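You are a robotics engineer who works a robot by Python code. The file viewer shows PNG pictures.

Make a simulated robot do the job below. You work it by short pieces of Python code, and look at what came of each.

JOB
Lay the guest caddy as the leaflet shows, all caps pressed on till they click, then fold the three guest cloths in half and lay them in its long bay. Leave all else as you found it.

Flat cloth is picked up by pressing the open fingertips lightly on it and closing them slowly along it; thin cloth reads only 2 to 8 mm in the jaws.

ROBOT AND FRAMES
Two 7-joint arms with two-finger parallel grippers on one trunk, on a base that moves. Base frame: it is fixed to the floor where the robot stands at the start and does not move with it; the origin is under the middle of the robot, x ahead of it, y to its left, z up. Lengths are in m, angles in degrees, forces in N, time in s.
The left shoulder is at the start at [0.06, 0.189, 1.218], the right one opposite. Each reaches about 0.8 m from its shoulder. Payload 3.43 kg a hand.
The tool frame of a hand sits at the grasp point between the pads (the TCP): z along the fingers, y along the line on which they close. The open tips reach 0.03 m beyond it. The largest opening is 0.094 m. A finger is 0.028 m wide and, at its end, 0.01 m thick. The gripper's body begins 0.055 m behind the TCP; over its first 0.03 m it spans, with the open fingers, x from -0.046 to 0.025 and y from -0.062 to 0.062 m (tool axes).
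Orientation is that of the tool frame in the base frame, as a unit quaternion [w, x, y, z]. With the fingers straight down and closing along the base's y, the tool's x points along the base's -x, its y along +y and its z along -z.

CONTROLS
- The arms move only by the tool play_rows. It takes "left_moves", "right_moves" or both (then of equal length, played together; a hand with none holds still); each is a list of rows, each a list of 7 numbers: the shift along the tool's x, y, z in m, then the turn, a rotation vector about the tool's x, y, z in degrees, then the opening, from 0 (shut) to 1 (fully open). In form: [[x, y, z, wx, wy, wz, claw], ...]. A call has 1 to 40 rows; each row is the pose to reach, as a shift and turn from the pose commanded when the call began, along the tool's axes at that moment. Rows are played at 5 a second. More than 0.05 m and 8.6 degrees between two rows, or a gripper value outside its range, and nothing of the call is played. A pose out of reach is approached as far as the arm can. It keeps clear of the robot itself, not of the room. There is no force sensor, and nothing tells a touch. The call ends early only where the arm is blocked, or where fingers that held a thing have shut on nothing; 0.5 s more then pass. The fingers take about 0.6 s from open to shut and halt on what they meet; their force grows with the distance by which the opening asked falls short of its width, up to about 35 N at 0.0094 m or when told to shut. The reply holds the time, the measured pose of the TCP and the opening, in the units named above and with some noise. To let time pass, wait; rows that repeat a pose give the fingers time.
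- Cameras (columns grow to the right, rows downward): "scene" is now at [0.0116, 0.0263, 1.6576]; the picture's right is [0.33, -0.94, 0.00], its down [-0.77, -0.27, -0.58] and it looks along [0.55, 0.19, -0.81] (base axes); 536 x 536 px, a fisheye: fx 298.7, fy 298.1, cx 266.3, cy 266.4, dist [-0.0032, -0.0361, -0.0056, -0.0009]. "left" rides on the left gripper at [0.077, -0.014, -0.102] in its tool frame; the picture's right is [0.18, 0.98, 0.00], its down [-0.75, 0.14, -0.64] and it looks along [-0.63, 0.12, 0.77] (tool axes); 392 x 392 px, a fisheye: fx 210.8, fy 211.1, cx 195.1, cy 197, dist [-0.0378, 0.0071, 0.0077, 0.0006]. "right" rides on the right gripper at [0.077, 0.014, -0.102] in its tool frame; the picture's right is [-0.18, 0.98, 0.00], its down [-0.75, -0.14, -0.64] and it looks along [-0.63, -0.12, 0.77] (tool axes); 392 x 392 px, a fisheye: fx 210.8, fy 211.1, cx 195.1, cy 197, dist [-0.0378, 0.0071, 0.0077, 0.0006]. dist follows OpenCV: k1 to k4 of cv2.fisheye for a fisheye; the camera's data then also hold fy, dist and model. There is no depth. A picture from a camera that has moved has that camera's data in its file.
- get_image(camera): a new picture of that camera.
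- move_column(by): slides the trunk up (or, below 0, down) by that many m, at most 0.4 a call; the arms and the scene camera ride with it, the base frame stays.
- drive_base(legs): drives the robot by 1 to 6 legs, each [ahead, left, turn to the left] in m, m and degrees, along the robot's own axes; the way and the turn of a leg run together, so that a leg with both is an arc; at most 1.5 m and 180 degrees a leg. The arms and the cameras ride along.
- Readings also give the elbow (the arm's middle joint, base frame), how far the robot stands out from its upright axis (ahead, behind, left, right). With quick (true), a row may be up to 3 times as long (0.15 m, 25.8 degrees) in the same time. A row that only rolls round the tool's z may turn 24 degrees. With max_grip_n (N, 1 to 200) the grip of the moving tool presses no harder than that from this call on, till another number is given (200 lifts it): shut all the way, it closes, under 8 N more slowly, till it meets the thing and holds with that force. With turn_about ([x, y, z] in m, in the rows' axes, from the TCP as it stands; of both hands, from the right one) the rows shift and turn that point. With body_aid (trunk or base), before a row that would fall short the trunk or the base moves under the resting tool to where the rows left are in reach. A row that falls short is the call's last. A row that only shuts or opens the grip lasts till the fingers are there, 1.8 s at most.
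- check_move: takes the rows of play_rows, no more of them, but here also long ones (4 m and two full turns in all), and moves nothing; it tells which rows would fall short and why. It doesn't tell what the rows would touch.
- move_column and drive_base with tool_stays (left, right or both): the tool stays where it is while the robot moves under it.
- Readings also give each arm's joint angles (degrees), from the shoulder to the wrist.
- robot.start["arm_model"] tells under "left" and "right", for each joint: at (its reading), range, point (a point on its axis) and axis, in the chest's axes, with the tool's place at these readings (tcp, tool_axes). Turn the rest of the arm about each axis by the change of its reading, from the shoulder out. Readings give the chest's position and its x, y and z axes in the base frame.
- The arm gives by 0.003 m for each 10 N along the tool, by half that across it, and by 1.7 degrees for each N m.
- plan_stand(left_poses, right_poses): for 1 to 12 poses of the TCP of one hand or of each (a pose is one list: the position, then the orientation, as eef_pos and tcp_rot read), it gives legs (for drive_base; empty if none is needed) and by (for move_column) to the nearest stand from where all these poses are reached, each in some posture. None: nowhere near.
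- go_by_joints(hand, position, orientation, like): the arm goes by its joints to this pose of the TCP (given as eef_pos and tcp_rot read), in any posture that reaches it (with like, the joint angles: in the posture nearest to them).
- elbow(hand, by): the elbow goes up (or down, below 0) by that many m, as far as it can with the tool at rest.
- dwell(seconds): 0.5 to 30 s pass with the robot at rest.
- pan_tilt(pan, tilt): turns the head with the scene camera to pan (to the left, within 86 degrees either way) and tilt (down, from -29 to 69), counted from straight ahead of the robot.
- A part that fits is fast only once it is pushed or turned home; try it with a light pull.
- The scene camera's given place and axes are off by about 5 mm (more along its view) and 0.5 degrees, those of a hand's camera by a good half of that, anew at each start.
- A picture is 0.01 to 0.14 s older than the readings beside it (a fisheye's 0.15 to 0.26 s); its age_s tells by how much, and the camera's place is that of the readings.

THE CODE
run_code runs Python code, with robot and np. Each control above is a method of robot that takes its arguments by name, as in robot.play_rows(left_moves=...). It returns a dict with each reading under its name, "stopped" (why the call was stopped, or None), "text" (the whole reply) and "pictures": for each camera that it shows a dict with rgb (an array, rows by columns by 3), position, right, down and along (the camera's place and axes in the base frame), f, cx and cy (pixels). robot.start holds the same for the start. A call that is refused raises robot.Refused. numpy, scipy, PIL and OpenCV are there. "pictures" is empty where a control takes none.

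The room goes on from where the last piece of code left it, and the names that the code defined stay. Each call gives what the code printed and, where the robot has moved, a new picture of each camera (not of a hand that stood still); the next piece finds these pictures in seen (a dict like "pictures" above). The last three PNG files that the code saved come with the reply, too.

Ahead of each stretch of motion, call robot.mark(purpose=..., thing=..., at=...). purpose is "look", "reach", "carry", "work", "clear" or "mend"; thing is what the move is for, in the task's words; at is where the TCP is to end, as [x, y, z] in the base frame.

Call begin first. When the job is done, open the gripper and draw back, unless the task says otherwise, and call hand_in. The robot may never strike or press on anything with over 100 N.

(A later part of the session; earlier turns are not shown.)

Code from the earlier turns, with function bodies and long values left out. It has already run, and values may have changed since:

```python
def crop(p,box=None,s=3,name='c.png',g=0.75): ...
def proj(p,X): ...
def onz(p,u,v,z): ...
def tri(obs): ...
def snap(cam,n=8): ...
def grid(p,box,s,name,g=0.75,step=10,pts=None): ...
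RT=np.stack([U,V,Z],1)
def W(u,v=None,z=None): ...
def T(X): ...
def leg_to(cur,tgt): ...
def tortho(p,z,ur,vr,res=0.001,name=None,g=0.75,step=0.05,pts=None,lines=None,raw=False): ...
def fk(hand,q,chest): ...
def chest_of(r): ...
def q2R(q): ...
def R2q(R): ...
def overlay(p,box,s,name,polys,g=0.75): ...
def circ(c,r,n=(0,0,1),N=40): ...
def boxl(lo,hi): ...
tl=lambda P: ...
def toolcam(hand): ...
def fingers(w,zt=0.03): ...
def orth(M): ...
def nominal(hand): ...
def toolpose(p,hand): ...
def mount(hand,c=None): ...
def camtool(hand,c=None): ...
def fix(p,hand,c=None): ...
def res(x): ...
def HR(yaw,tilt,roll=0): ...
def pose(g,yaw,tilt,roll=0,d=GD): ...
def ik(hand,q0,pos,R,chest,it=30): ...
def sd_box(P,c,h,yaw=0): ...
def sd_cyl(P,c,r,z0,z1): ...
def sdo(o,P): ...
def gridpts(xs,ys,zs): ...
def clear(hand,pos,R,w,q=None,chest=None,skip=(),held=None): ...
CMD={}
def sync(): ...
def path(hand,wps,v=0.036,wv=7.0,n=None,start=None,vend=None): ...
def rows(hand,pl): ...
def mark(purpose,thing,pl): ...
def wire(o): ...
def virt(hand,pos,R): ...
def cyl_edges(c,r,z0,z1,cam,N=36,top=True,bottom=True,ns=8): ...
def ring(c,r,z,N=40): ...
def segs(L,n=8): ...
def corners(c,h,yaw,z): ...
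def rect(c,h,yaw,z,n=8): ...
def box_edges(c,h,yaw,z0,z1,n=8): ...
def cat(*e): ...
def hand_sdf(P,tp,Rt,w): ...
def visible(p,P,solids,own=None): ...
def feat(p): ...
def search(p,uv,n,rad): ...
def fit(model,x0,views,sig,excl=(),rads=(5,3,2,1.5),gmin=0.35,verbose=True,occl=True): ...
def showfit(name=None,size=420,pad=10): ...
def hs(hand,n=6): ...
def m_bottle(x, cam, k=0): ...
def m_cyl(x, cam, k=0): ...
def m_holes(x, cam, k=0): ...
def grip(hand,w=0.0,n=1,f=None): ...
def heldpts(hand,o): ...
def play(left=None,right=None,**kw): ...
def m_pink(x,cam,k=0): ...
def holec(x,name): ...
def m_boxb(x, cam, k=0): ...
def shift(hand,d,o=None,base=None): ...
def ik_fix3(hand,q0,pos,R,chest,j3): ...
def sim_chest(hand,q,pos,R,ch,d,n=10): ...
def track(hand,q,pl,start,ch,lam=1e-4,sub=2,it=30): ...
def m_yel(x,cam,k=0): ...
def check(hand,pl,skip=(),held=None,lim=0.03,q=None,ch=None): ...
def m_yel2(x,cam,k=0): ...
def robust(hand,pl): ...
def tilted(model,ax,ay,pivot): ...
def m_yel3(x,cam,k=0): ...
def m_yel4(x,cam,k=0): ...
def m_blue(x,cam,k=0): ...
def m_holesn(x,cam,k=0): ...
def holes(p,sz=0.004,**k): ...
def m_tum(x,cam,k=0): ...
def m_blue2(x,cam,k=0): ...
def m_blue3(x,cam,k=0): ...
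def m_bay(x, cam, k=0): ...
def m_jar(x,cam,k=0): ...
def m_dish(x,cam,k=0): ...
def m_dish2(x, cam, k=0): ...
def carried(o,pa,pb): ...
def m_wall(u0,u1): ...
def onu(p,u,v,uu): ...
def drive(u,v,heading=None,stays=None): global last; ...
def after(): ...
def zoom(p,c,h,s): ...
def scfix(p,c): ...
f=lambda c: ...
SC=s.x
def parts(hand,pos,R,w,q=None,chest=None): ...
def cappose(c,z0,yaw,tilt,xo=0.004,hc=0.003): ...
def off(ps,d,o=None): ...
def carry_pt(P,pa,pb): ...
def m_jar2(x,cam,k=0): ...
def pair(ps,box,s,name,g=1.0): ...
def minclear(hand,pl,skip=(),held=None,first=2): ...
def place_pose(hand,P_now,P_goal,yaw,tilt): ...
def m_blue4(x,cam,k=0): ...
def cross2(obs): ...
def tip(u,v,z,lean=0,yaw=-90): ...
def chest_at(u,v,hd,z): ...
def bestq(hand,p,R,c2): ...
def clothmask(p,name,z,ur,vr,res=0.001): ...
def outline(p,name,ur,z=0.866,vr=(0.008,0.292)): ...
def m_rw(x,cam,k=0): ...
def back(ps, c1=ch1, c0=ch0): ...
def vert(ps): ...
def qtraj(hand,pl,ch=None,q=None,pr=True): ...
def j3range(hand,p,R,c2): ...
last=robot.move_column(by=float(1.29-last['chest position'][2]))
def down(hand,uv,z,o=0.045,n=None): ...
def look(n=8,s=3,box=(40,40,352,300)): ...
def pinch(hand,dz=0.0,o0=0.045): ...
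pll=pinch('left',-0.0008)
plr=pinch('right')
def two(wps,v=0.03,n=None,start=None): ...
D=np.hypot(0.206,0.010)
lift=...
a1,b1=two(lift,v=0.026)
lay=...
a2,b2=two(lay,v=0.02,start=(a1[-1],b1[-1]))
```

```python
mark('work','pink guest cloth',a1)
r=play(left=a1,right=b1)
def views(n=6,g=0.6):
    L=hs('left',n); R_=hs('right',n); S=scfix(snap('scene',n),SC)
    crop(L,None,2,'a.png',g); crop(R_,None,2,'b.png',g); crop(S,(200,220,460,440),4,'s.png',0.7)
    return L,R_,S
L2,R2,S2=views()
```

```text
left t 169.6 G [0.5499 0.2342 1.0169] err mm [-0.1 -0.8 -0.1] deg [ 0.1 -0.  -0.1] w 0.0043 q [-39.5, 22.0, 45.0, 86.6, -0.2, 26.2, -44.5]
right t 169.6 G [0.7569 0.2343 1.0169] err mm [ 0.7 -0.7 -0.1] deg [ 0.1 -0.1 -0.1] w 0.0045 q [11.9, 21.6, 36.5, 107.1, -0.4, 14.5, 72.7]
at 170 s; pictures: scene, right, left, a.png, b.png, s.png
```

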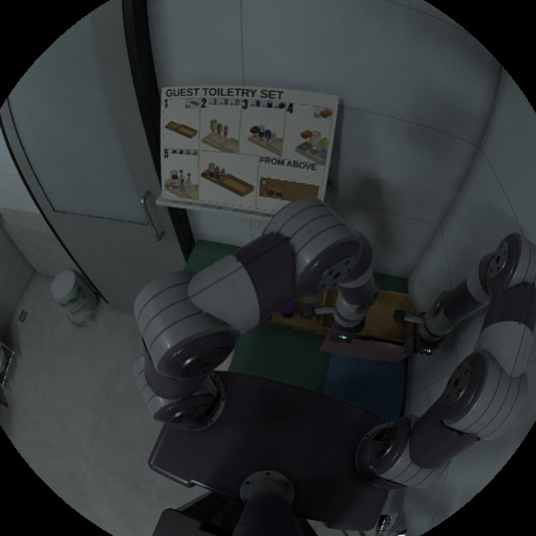

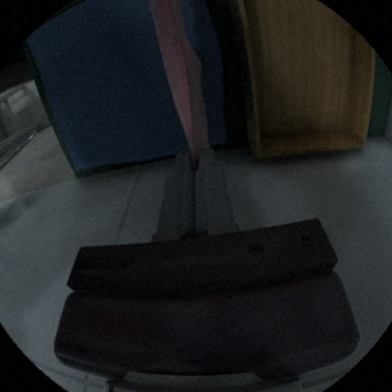

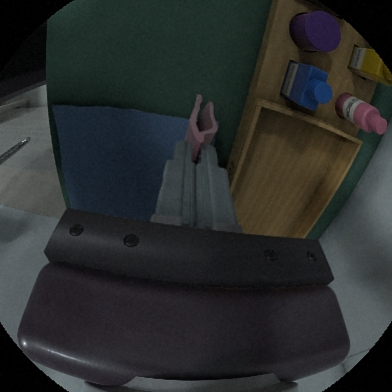

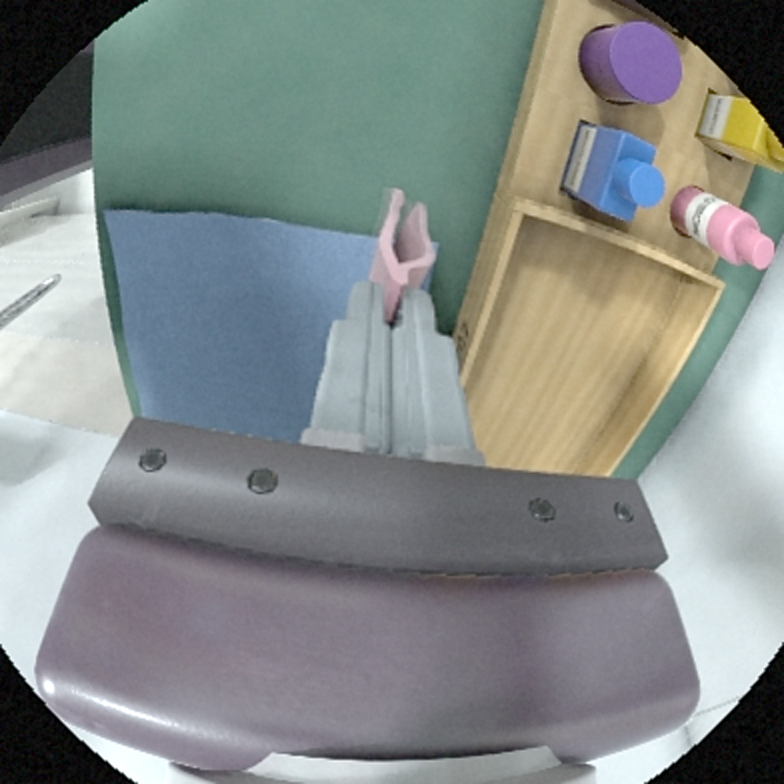

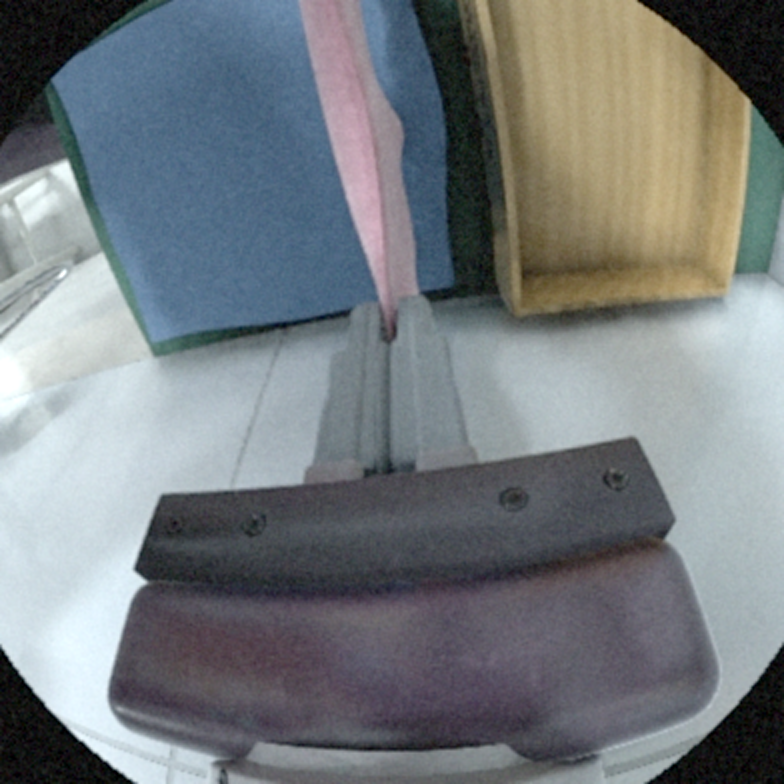

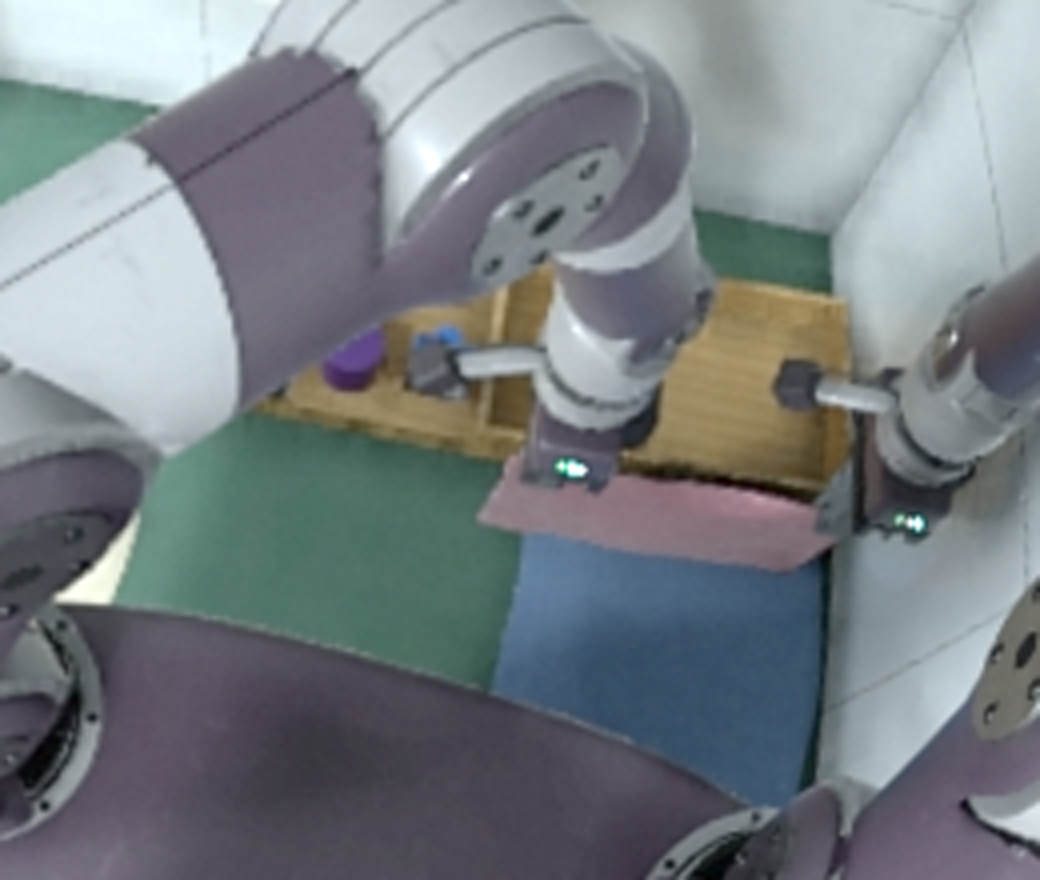

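```python
X,e=tri([(L2,398/2,190/2),(S2,200+478/4,220+518/4)]); print(T(X),e)
for z in(0.885,0.895): print(z,T(onz(L2,np.array(398/2),np.array(190/2),z)),T(onz(L2,np.array(420/2),np.array(205/2),z)),T(onz(S2,np.array(200+793/4),np.array(220+572/4),z)))
tortho(L2,0.917,(0.40,0.85),(0.15,0.55),0.0005,'a.png',g=0.6); tortho(R2,0.917,(0.55,0.90),(0.15,0.55),0.0005,'b.png',g=0.6)
```

```text
[0.5269 0.2371 0.8883] [array([0., 0.]), array([-0.,  0.])]
0.885 [0.5275 0.2373 0.885 ] [0.5344 0.252  0.885 ] [0.7828 0.2362 0.885 ]
0.895 [0.5254 0.2367 0.895 ] [0.532  0.2508 0.895 ] [0.7787 0.2323 0.895 ]
at 170 s; pictures: a.png, b.png
```

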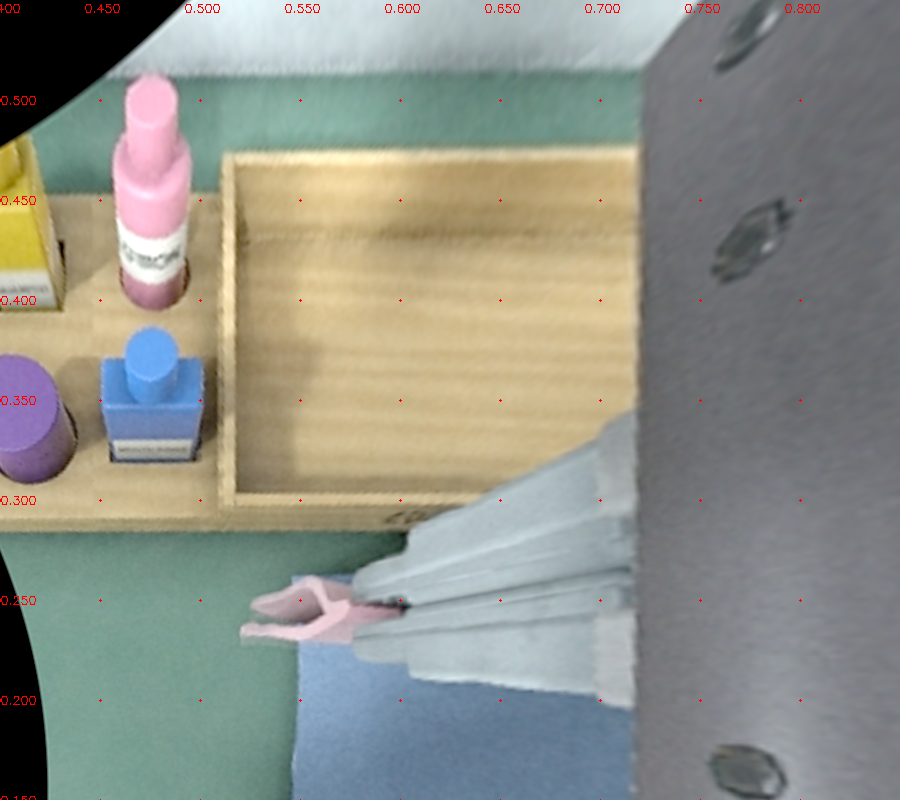

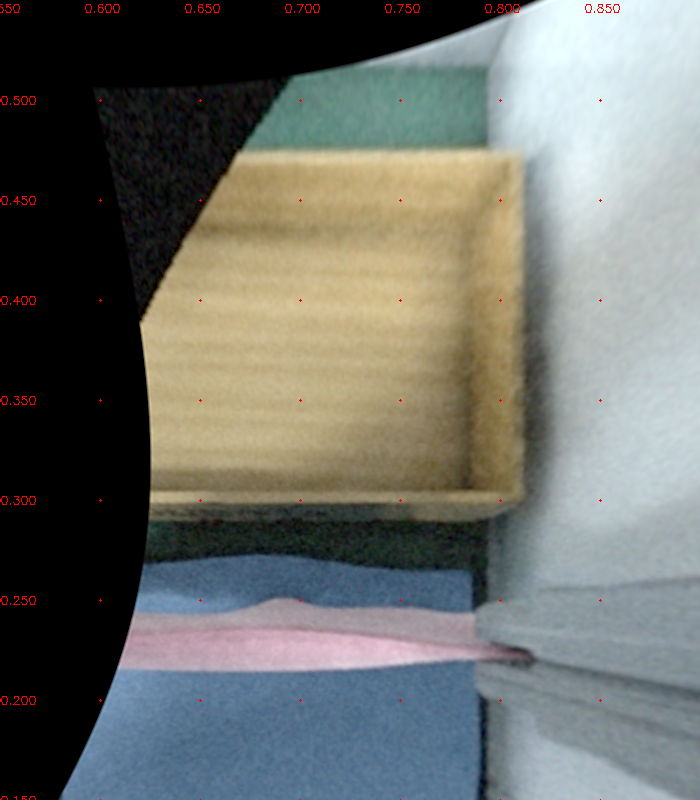

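```python
uL=0.552
lay=[(uL,0.31,uL+D,0.31,0.99,0,0),(uL,0.375,uL+D,0.375,0.96,0,0),(uL,0.418,uL+D,0.418,0.922,0,0),(uL,0.437,uL+D,0.437,0.883,0,0)]
a2,b2=two(lay,v=0.02)
check('left',a2,skip=('table',),lim=0.04); check('right',b2,skip=('table',),lim=0.04)
t=robot.check_move(left_moves=rows('left',a2),right_moves=rows('right',b2))['text']; print(t)
if 'every row' in t:
    mark('carry','pink guest cloth',a2)
    r=play(left=a2,right=b2)
    L3,R3,S3=views()
```

```text
left 14 rows; ik err 0.0000 dq 6 q [-24.  78.  18.  35.   0.  48. -60.] | finger-block 20@12, finger-bayL 21@11, finger-bayB 22@13, fore-ledge 28@12, cam-pneck 28@13, fore2-ledge 34@13, elbow-ledge 39@13, body-pink 39@13
right 14 rows; ik err 0.0002 dq 5 q [ 5. 74. 15. 51. -0. 40. 79.] | body-rwall 21@4, finger-bayB 22@13, wrist-rwall 25@6, elbow-rwall 25@0, fore-rwall 33@4, fore2-rwall 36@0
every row is in reach
left t 173.6 G [0.5521 0.4365 0.8966] err mm [ 0.1 -0.6  1.6] deg [ 0.3 -0.  -0.1] w 0.0043 q [-24.1, 76.9, 18.5, 36.9, -0.2, 47.3, -60.1]
right t 173.6 G [0.7587 0.4364 0.8976] err mm [ 0.5 -0.7  2.6] deg [ 0.2 -0.2 -0.2] w 0.0045 q [5.2, 72.7, 15.9, 51.9, -0.2, 39.1, 79.3]
at 174 s; pictures: scene, right, left, a.png, b.png, s.png
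```

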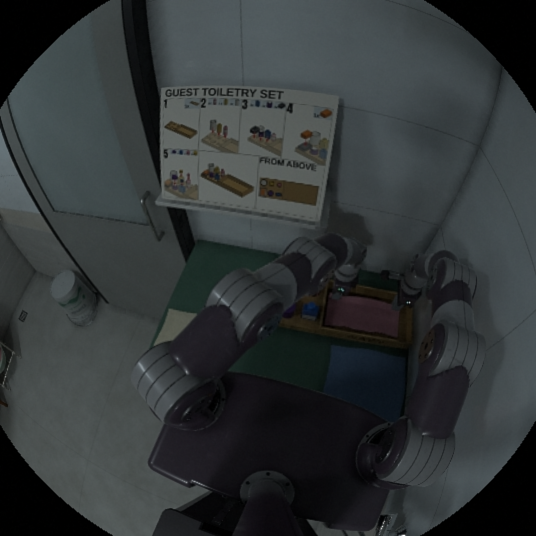

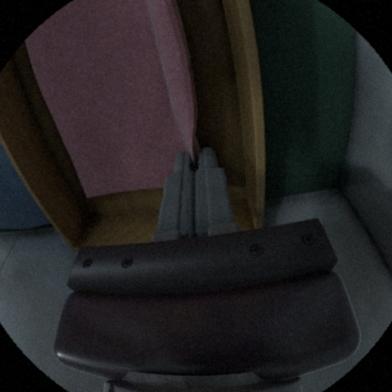

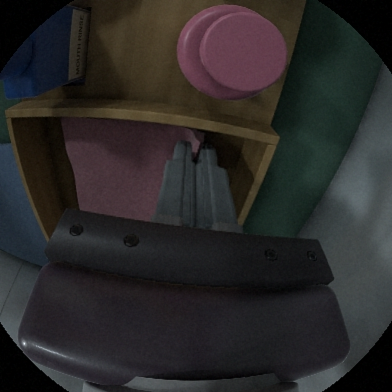

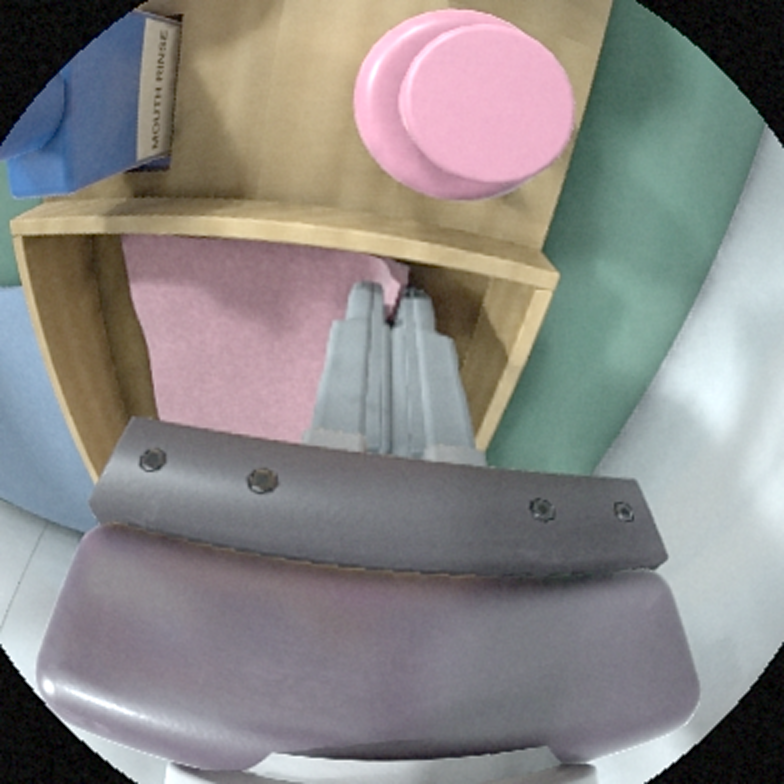

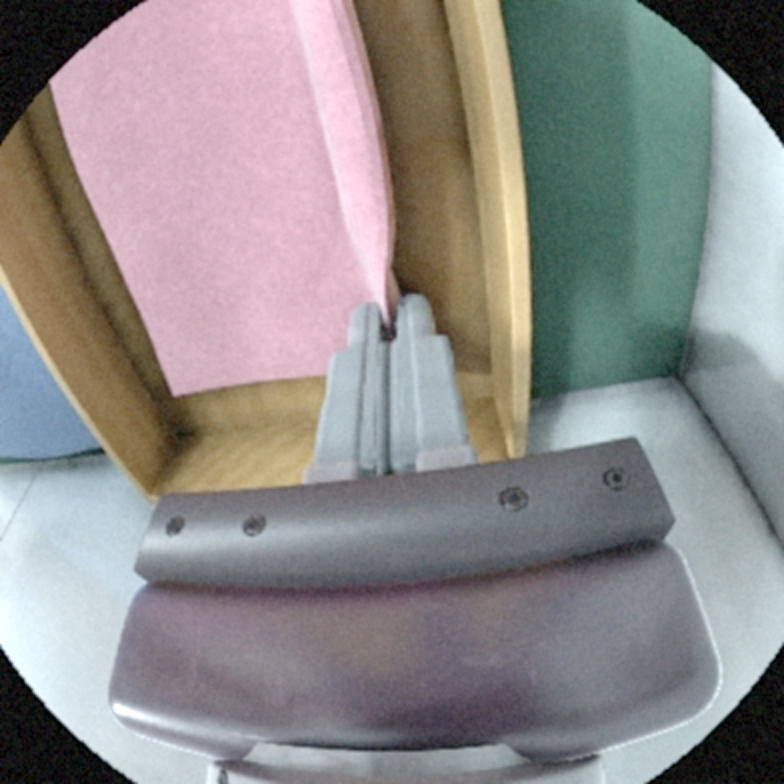

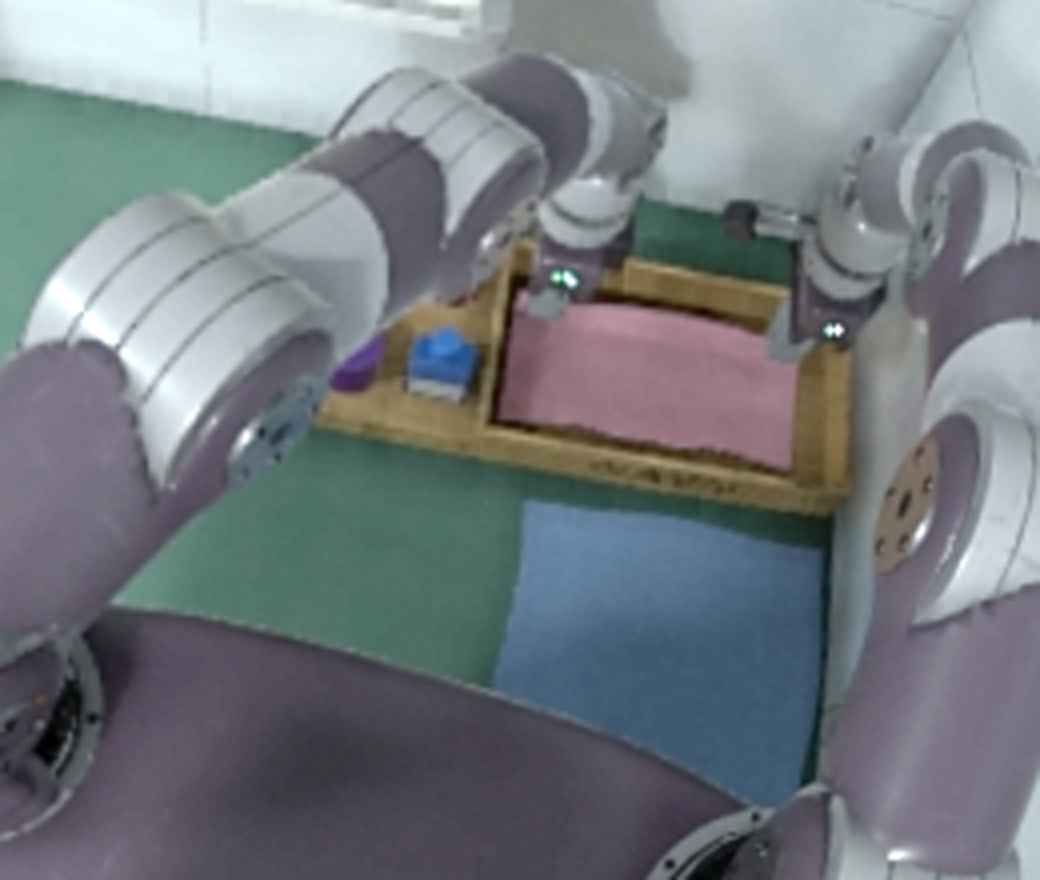

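```python
def release(v0,z0,uL,uR,o=0.019):
    seq=[(v0,z0+0.003,0.0135),(v0,z0+0.005,o),(v0+0.002,z0+0.010,o),(v0+0.003,z0+0.020,o),(v0+0.001,z0+0.036,o)]
    a=[(*tip(uL,v,z),oo) for v,z,oo in seq]; b=[(*tip(uR,v,z),oo) for v,z,oo in seq]; return a,b
a3,b3=release(0.437,0.883,uL,uL+D)
a4,b4=two([(uL,0.42,uL+D-0.002,0.42,0.945,0,0.025),(uL,0.37,uL+D-0.008,0.37,0.965,0,0.035)],v=0.025,start=(a3[-1],b3[-1]))
a=a3+a4;b=b3+b4
check('left',a,skip=('table',),lim=0.03); check('right',b,skip=('table',),lim=0.03)
t=robot.check_move(left_moves=rows('left',a),right_moves=rows('right',b))['text']; print(t)
if 'every row' in t:
    mark('clear','pink guest cloth',a)
    r=play(left=a,right=b)
    L3,R3,S3=views()
```

```text
left 10 rows; ik err 0.0001 dq 6 q [-28.  48.  33.  60.   0.  39. -56.] | finger-bayB 11@3, finger-block 20@0, finger-bayL 21@2, fore-ledge 24@3
right 10 rows; ik err 0.0001 dq 6 q [ 6. 46. 26. 77. -0. 31. 79.] | finger-bayB 11@3, body-rwall 21@0, wrist-rwall 25@2
every row is in reach
left t 176.6 G [0.5522 0.3697 0.9768] err mm [ 0.2 -0.3 -0.2] deg [-0.1  0.1  0. ] w 0.0333 q [-28.1, 47.8, 32.2, 61.1, -0.1, 38.8, -55.9]
right t 176.6 G [0.7497 0.3696 0.9779] err mm [-0.5 -0.4  0.9] deg [ 0.2 -0.1 -0.1] w 0.0337 q [5.7, 45.7, 26.4, 77.6, -0.2, 29.9, 78.7]
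at 177 s; pictures: scene, right, left, a.png, b.png, s.png
```

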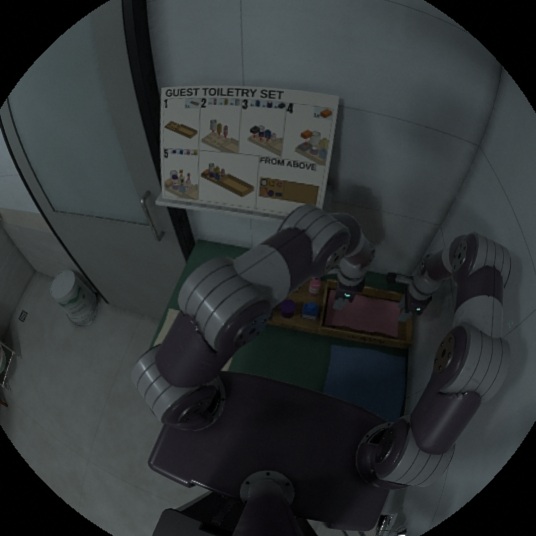

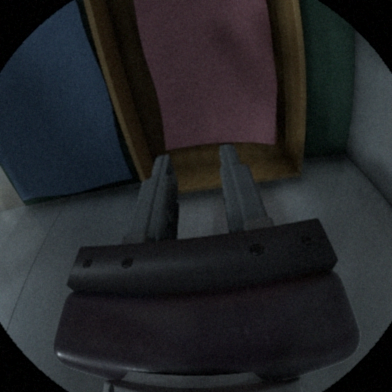

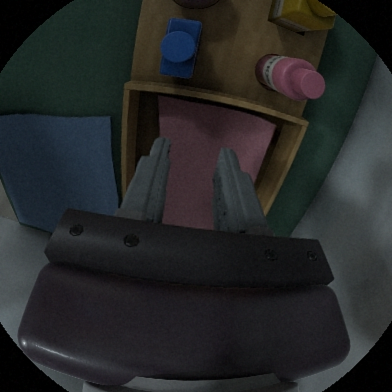

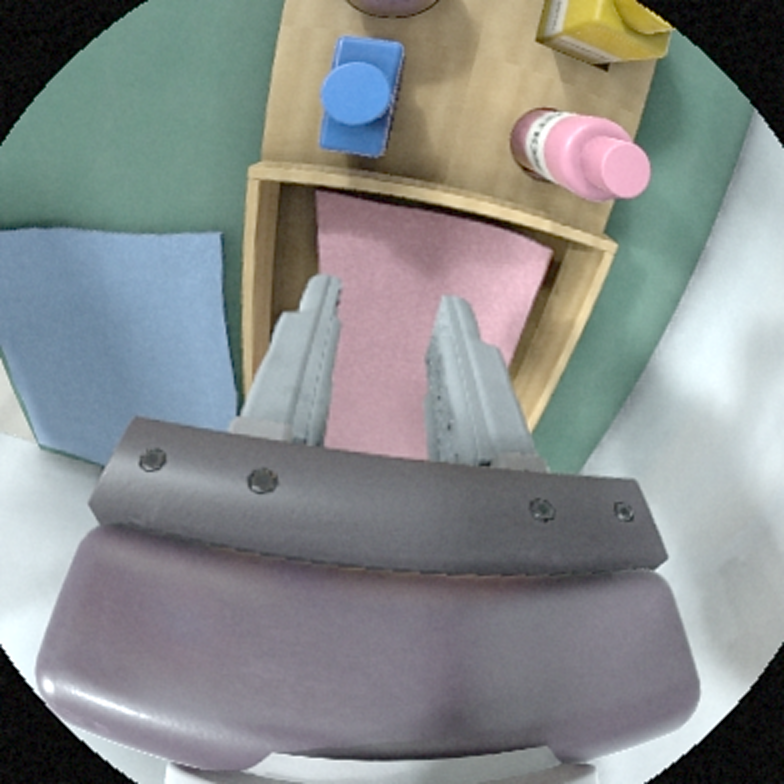

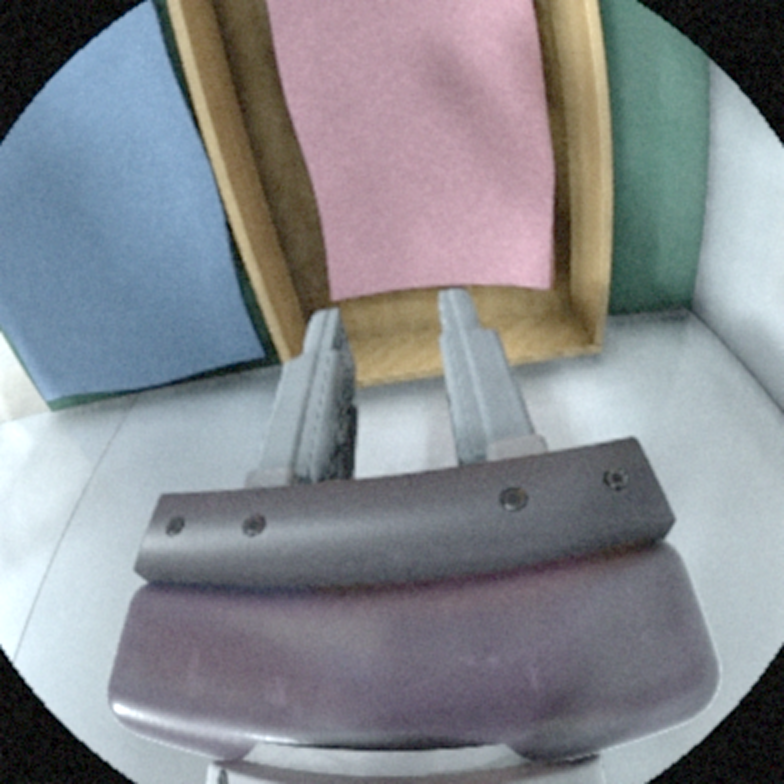

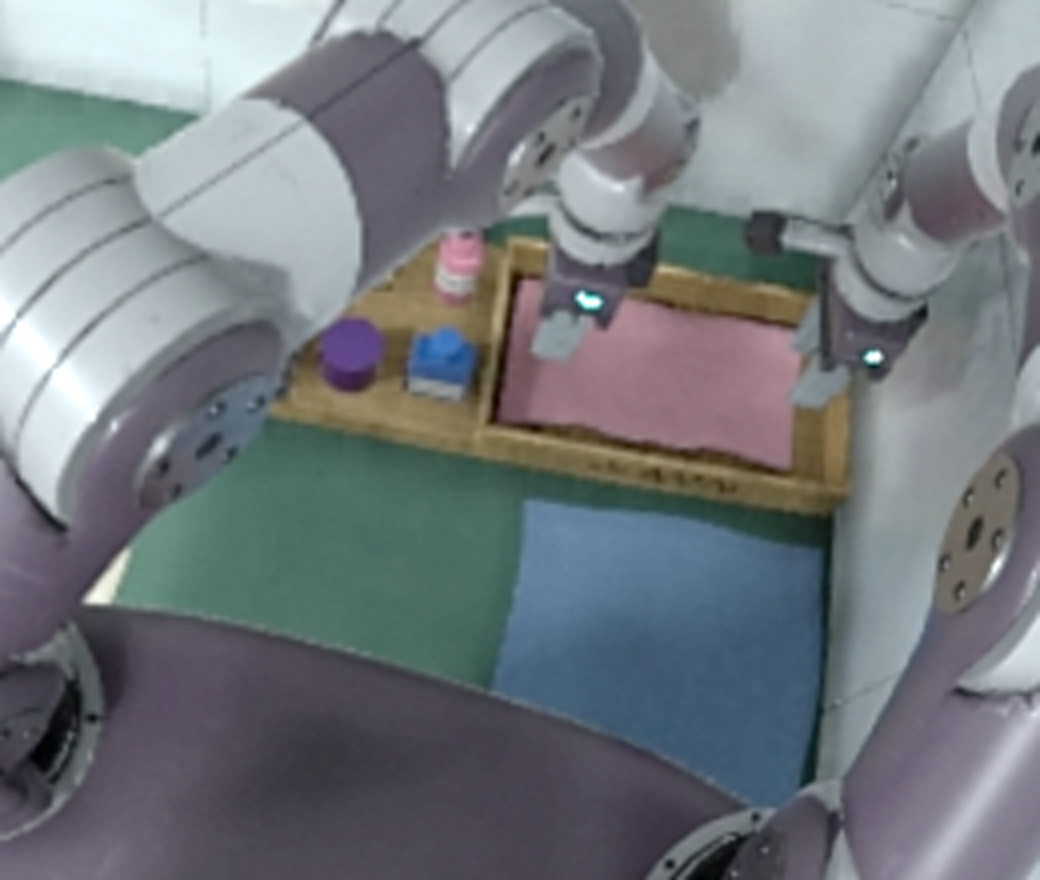

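```python
tortho(L3,0.883,(0.47,0.85),(0.26,0.52),0.0004,'a.png',g=0.6); tortho(R3,0.883,(0.47,0.85),(0.26,0.52),0.0004,'b.png',g=0.6); tortho(S3,0.866,(0.45,0.87),(0.0,0.52),0.0006,'s.png',g=0.6)
```

```text
at 177 s; pictures: a.png, b.png, s.png
```

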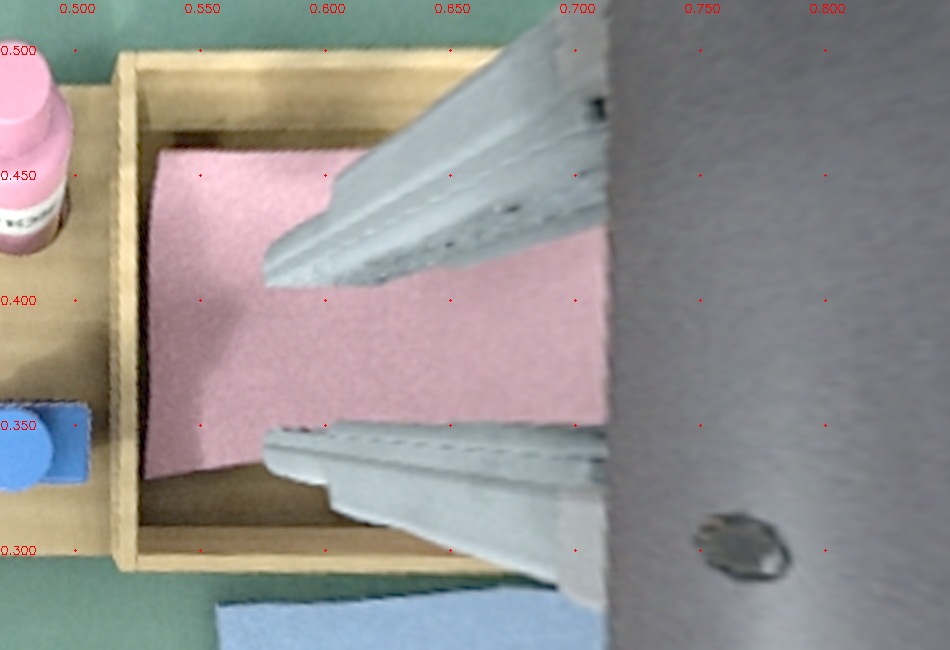

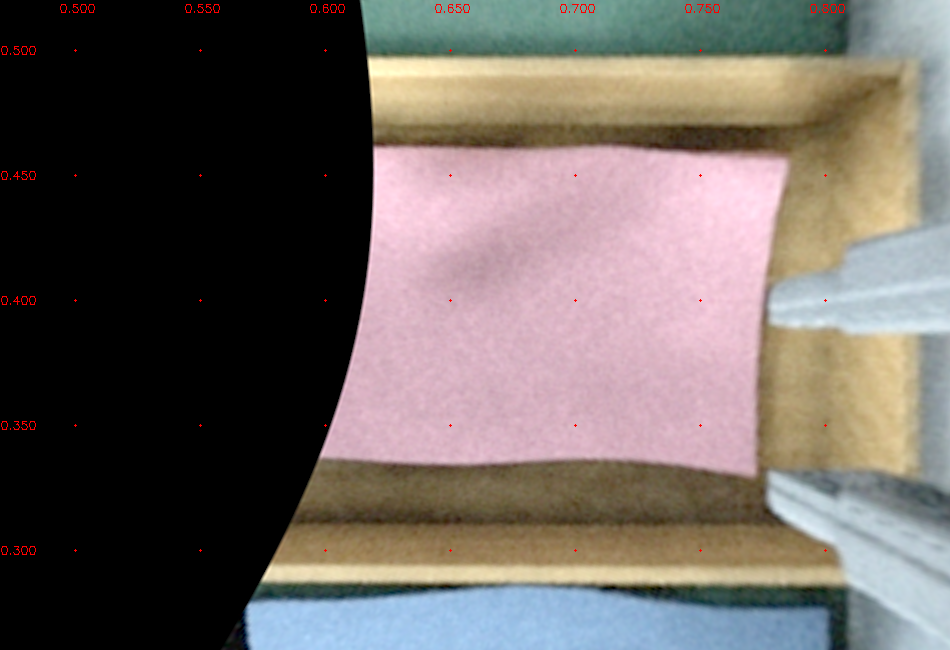

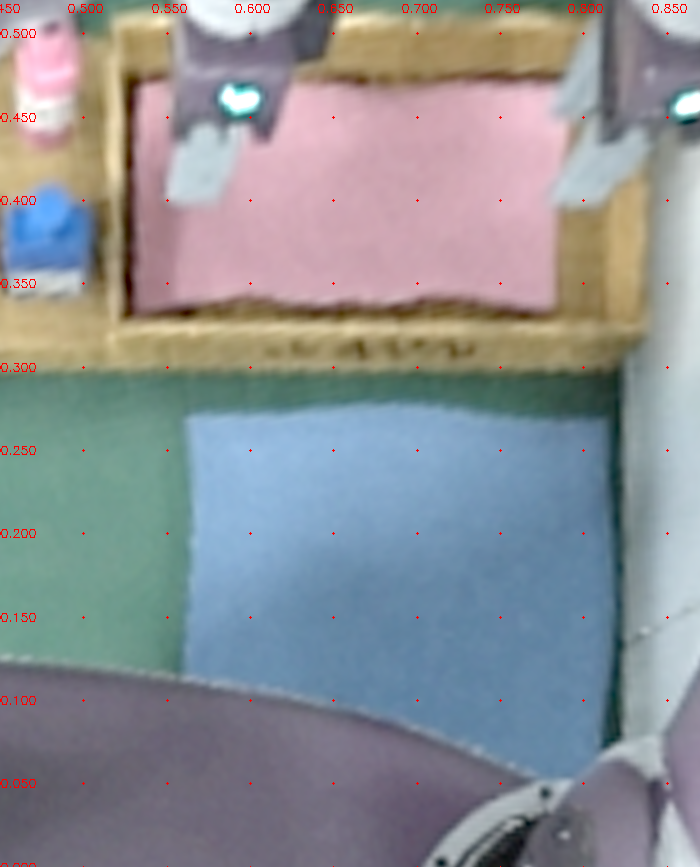

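```python
BL=(0.581,0.147)
a=path('left',[(*tip(0.562,0.27,0.955),0.045),(*tip(0.579,0.165,0.915),0.045),(*tip(*BL,0.876),0.045)],v=0.032)
n=len(a); a+=[(*tip(*BL,z),0.045) for z in(0.870,0.866,0.8638)]
b=path('right',[(*tip(0.748,0.26,0.965),0.045)],n=len(a))
check('left',a,skip=('table',),lim=0.04); check('right',b,skip=('table',),lim=0.04)
def handgap(a,b):
    m=[]
    for (p,R,o),(p2,R2,o2) in zip(a,b):
        A=parts('left',p,R,o); B=parts('right',p2,R2,o2); best=1
        for k,(P,r) in A.items():
            for k2,(P2,r2) in B.items():
                best=min(best,np.linalg.norm(P[:,None]-P2[None],axis=2).min()-r-r2)
        m.append(best)
    return np.round(m,3)
print(handgap(a,b))
t=robot.check_move(left_moves=rows('left',a),right_moves=rows('right',b))['text']; print(t)
if 'every row' in t and handgap(a,b).min()>0.02:
    mark('reach','blue guest cloth',a)
    r=play(left=a,right=b)
    p_=look(6)
```

```text
left 13 rows; ik err 0.0001 dq 5 q [-54.  43.  52.  76.  -0.   9. -30.] | finger-bayF 38@3
right 13 rows; ik err 0.0001 dq 2 q [ 9. 30. 37. 99. -0. 13. 76.] | body-rwall 29@0, elbow-rwall 30@12, wrist-rwall 33@0
[0.05  0.047 0.047 0.052 0.062 0.077 0.092 0.105 0.11  0.11  0.102 0.095 0.092]
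every row is in reach
left t 179.7 G [0.5808 0.1469 0.8767] err mm [-0.2 -0.2  0.9] deg [0.1 0.1 0. ] w 0.0454 q [-53.7, 42.8, 50.9, 76.8, -1.2, 9.5, -29.1]
right t 179.7 G [0.7474 0.2588 0.9773] err mm [-0.5 -1.2  0.3] deg [ 0.1  0.1 -0.1] w 0.0457 q [9.3, 30.2, 37.7, 98.8, 0.4, 13.1, 74.6]
left err [-0.17 -0.16  0.92] tip [0.5807 0.1469 0.8647] w None
right err [-0.54 -1.24  0.26] tip [0.7474 0.2588 0.9653] w None
at 180 s; pictures: scene, right, left, a.png, b.png
```

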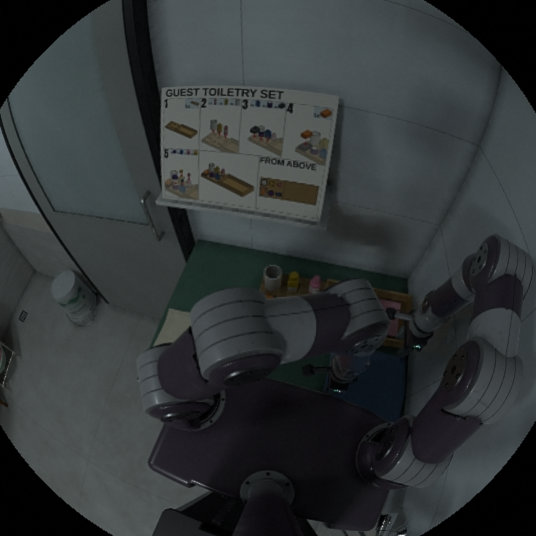

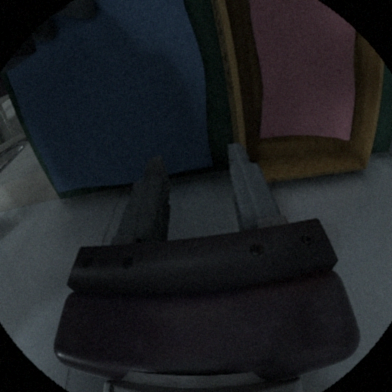

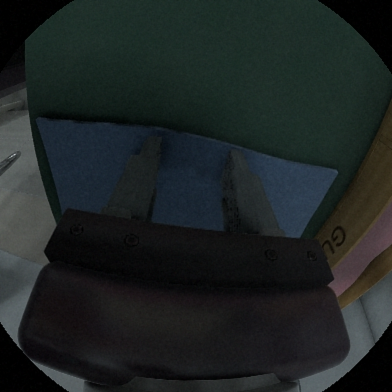

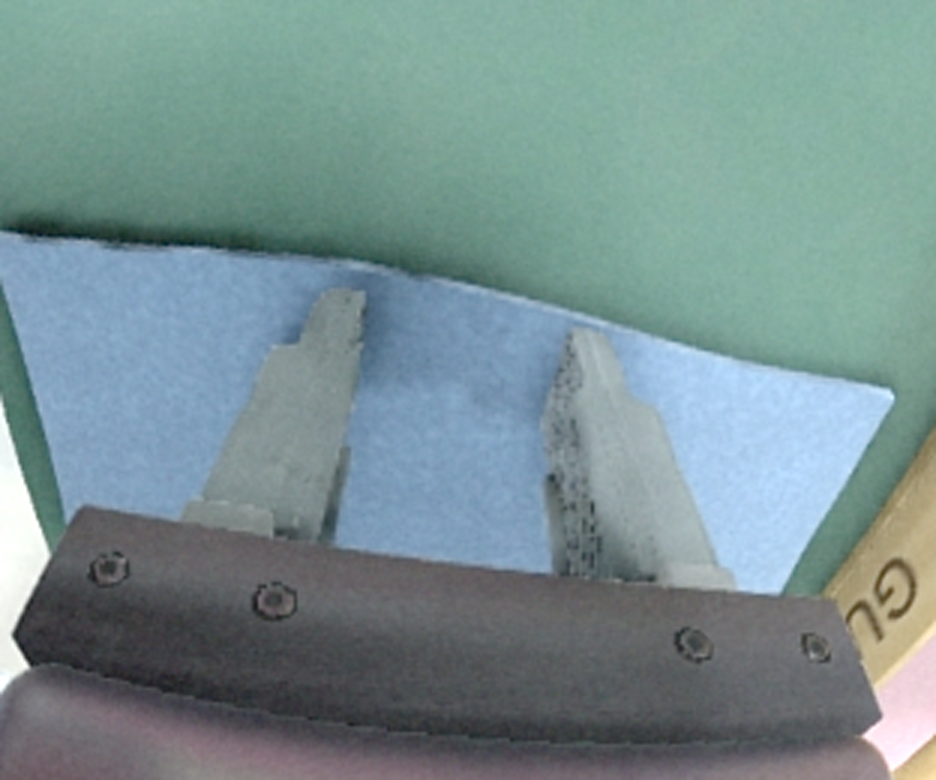

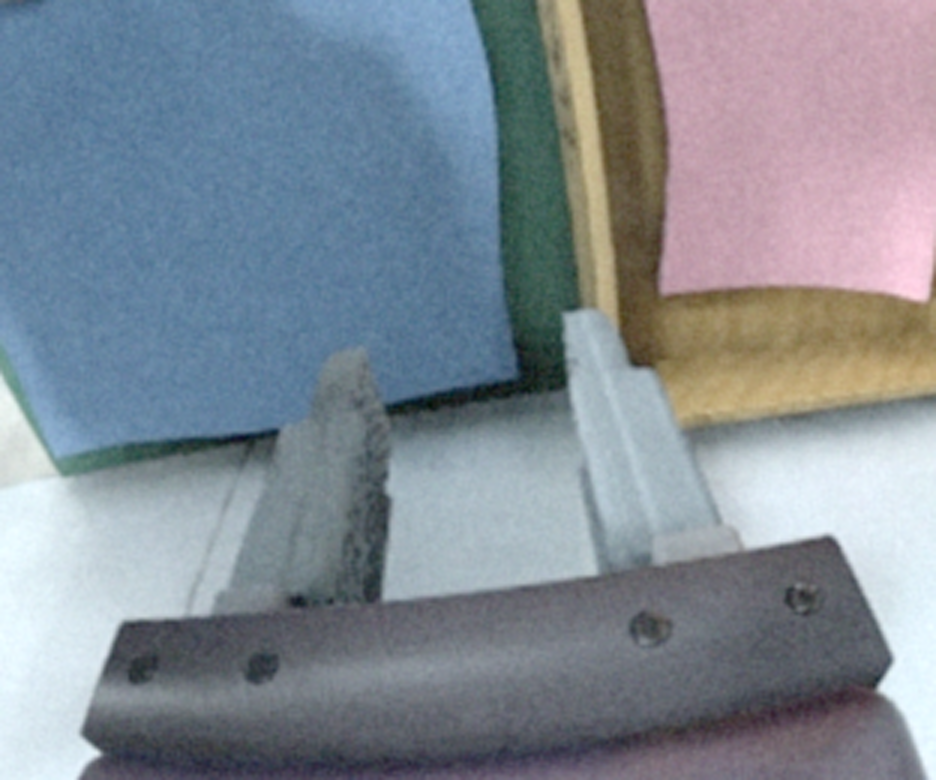

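```python
pL=p_[0]
print(T(onz(pL,np.array(38.),np.array(117.),0.866)),T(onz(pL,np.array(338.),np.array(171.),0.866)))
a=pinch('left',-0.0006)
mark('work','blue guest cloth',a)
r=play(left=a)
if 0.002<last['left_gripper_width']<0.009:
    a=path('left',[(*tip(0.575,0.147,0.868),0),(*tip(0.521,0.147,0.868),0)],v=0.013)
    b=path('right',[(*tip(0.735,0.17,0.94),0.045),(*tip(0.730,0.146,0.915),0.045)],n=len(a))
    check('left',a,skip=('table',),lim=0.04); check('right',b,skip=('table',),lim=0.04); print(handgap(a,b))
    t=robot.check_move(left_moves=rows('left',a),right_moves=rows('right',b))['text']; print(t)
    if 'every row' in t and handgap(a,b).min()>0.02:
        mark('work','blue guest cloth',a)
        r=play(left=a,right=b)
        L3=hs('left',6); R3=hs('right',8)
        tortho(L3,0.866,(0.42,0.70),(-0.02,0.32),0.0005,'a.png',g=0.6); tortho(R3,0.866,(0.52,0.85),(-0.02,0.32),0.0004,'b.png',g=0.5)
```

```text
[0.5567 0.022  0.866 ] [0.5616 0.2728 0.866 ]
left t 187.7 G [0.5811 0.1467 0.8764] err mm [ 0.1 -0.3  1.2] deg [-0.1 -0.1 -0. ] w 0.0068 q [-53.6, 42.8, 50.9, 76.9, 0.3, 9.2, -30.9]
left 6 rows; ik err 0.0002 dq 2 q [-48.  37.  57.  85.   1.   1. -38.] | 
right 6 rows; ik err 0.0002 dq 7 q [ 12.  24.  58. 106.   1.  -8.  71.] | elbow-rwall 29@5, body-rwall 33@0, wrist-rwall 37@0
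[0.08  0.066 0.058 0.058 0.063 0.066]
every row is in reach
left t 189.4 G [0.5208 0.1473 0.8798] err mm [-0.1  0.3 -0.2] deg [-0.1  0.  -0. ] w 0.0067 q [-47.6, 34.0, 60.3, 82.8, 0.2, 2.8, -36.8]
right t 189.4 G [0.73   0.1455 0.9273] err mm [ 0.  -0.5  0.3] deg [ 0.1  0.2 -0.1] w 0.0457 q [12.6, 29.1, 50.0, 111.9, -0.6, -11.1, 72.2]
at 189 s; pictures: scene, right, left, a.png, b.png
```

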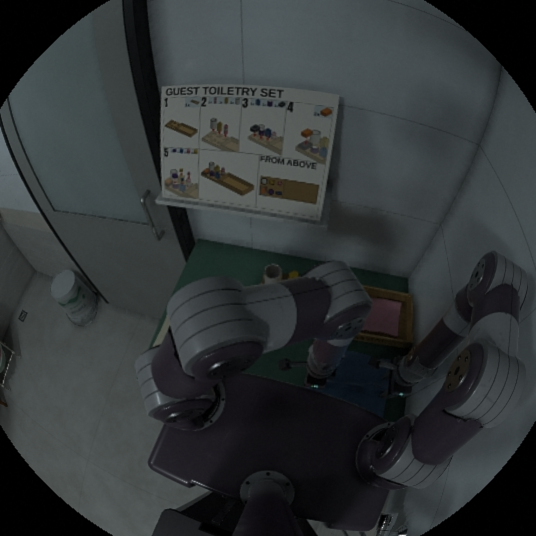

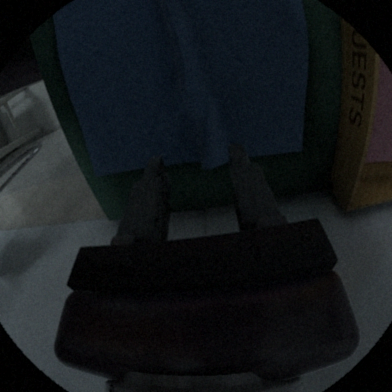

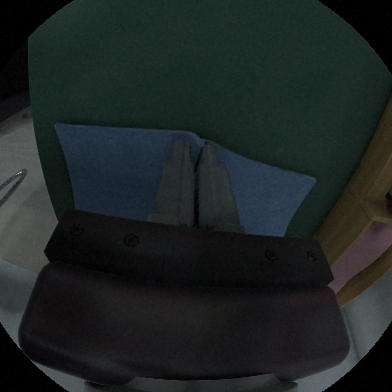

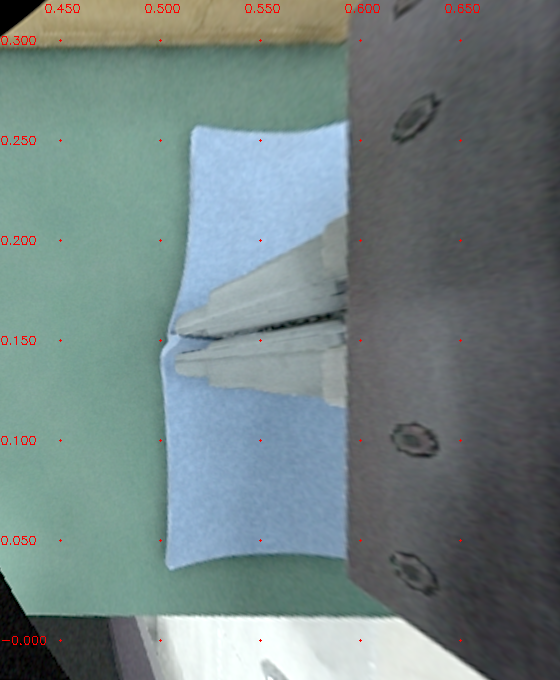

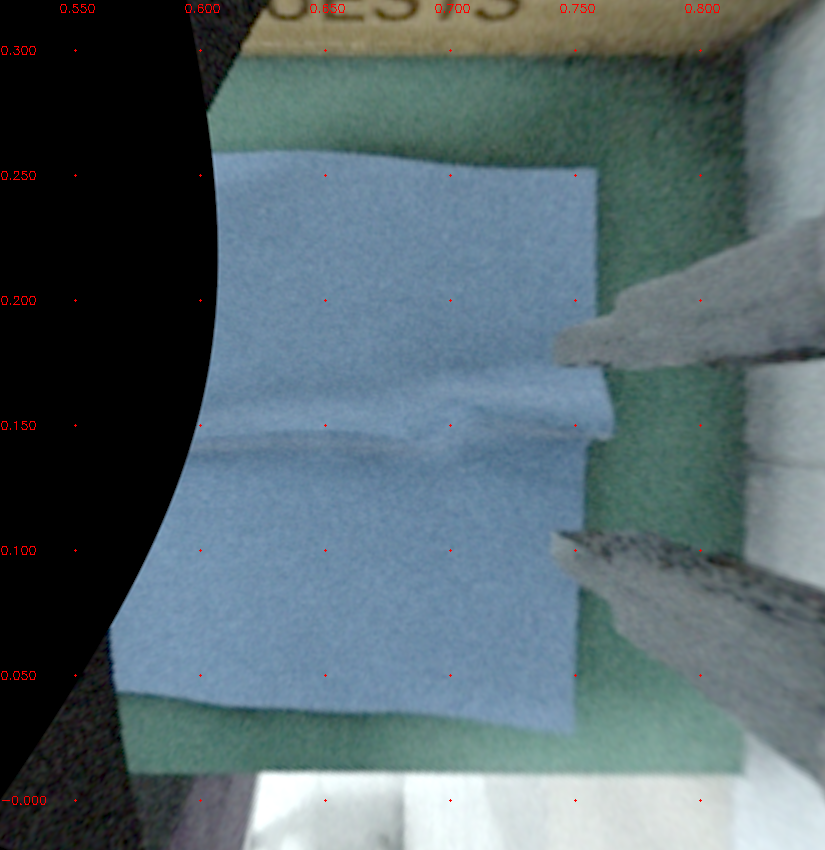

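```python
BR=(0.732,0.1425); o=0.037
b=[(*tip(0.731,0.144,0.900),0.040),(*tip(*BR,0.882),o),(*tip(*BR,0.871),o),(*tip(*BR,0.866),o),(*tip(*BR,0.8642),o)]
check('right',b,skip=('table',),lim=0.04)
mark('reach','blue guest cloth',b)
r=play(right=b)
R3=hs('right',8); print(RT.T@(R3['tp']-CMD['right'][0])*1000); crop(R3,(40,0,352,260),3,'a.png',0.5); tortho(R3,0.866,(0.58,0.85),(-0.02,0.32),0.0004,'b.png',g=0.5)
```

```text
right 5 rows; ik err 0.0001 dq 4 q [ 13.  39.  53. 103.   0. -15.  71.] | elbow-rwall 19@4, fore2-rwall 32@4
right t 190.7 G [0.7317 0.142  0.8778] err mm [-0.2 -0.5  1.6] deg [ 0.   0.3 -0.1] w 0.0367 q [13.5, 39.2, 52.7, 103.3, -1.0, -15.3, 71.7]
[-0.1844 -0.5408  1.5962]
at 191 s; pictures: scene, right, a.png, b.png
```

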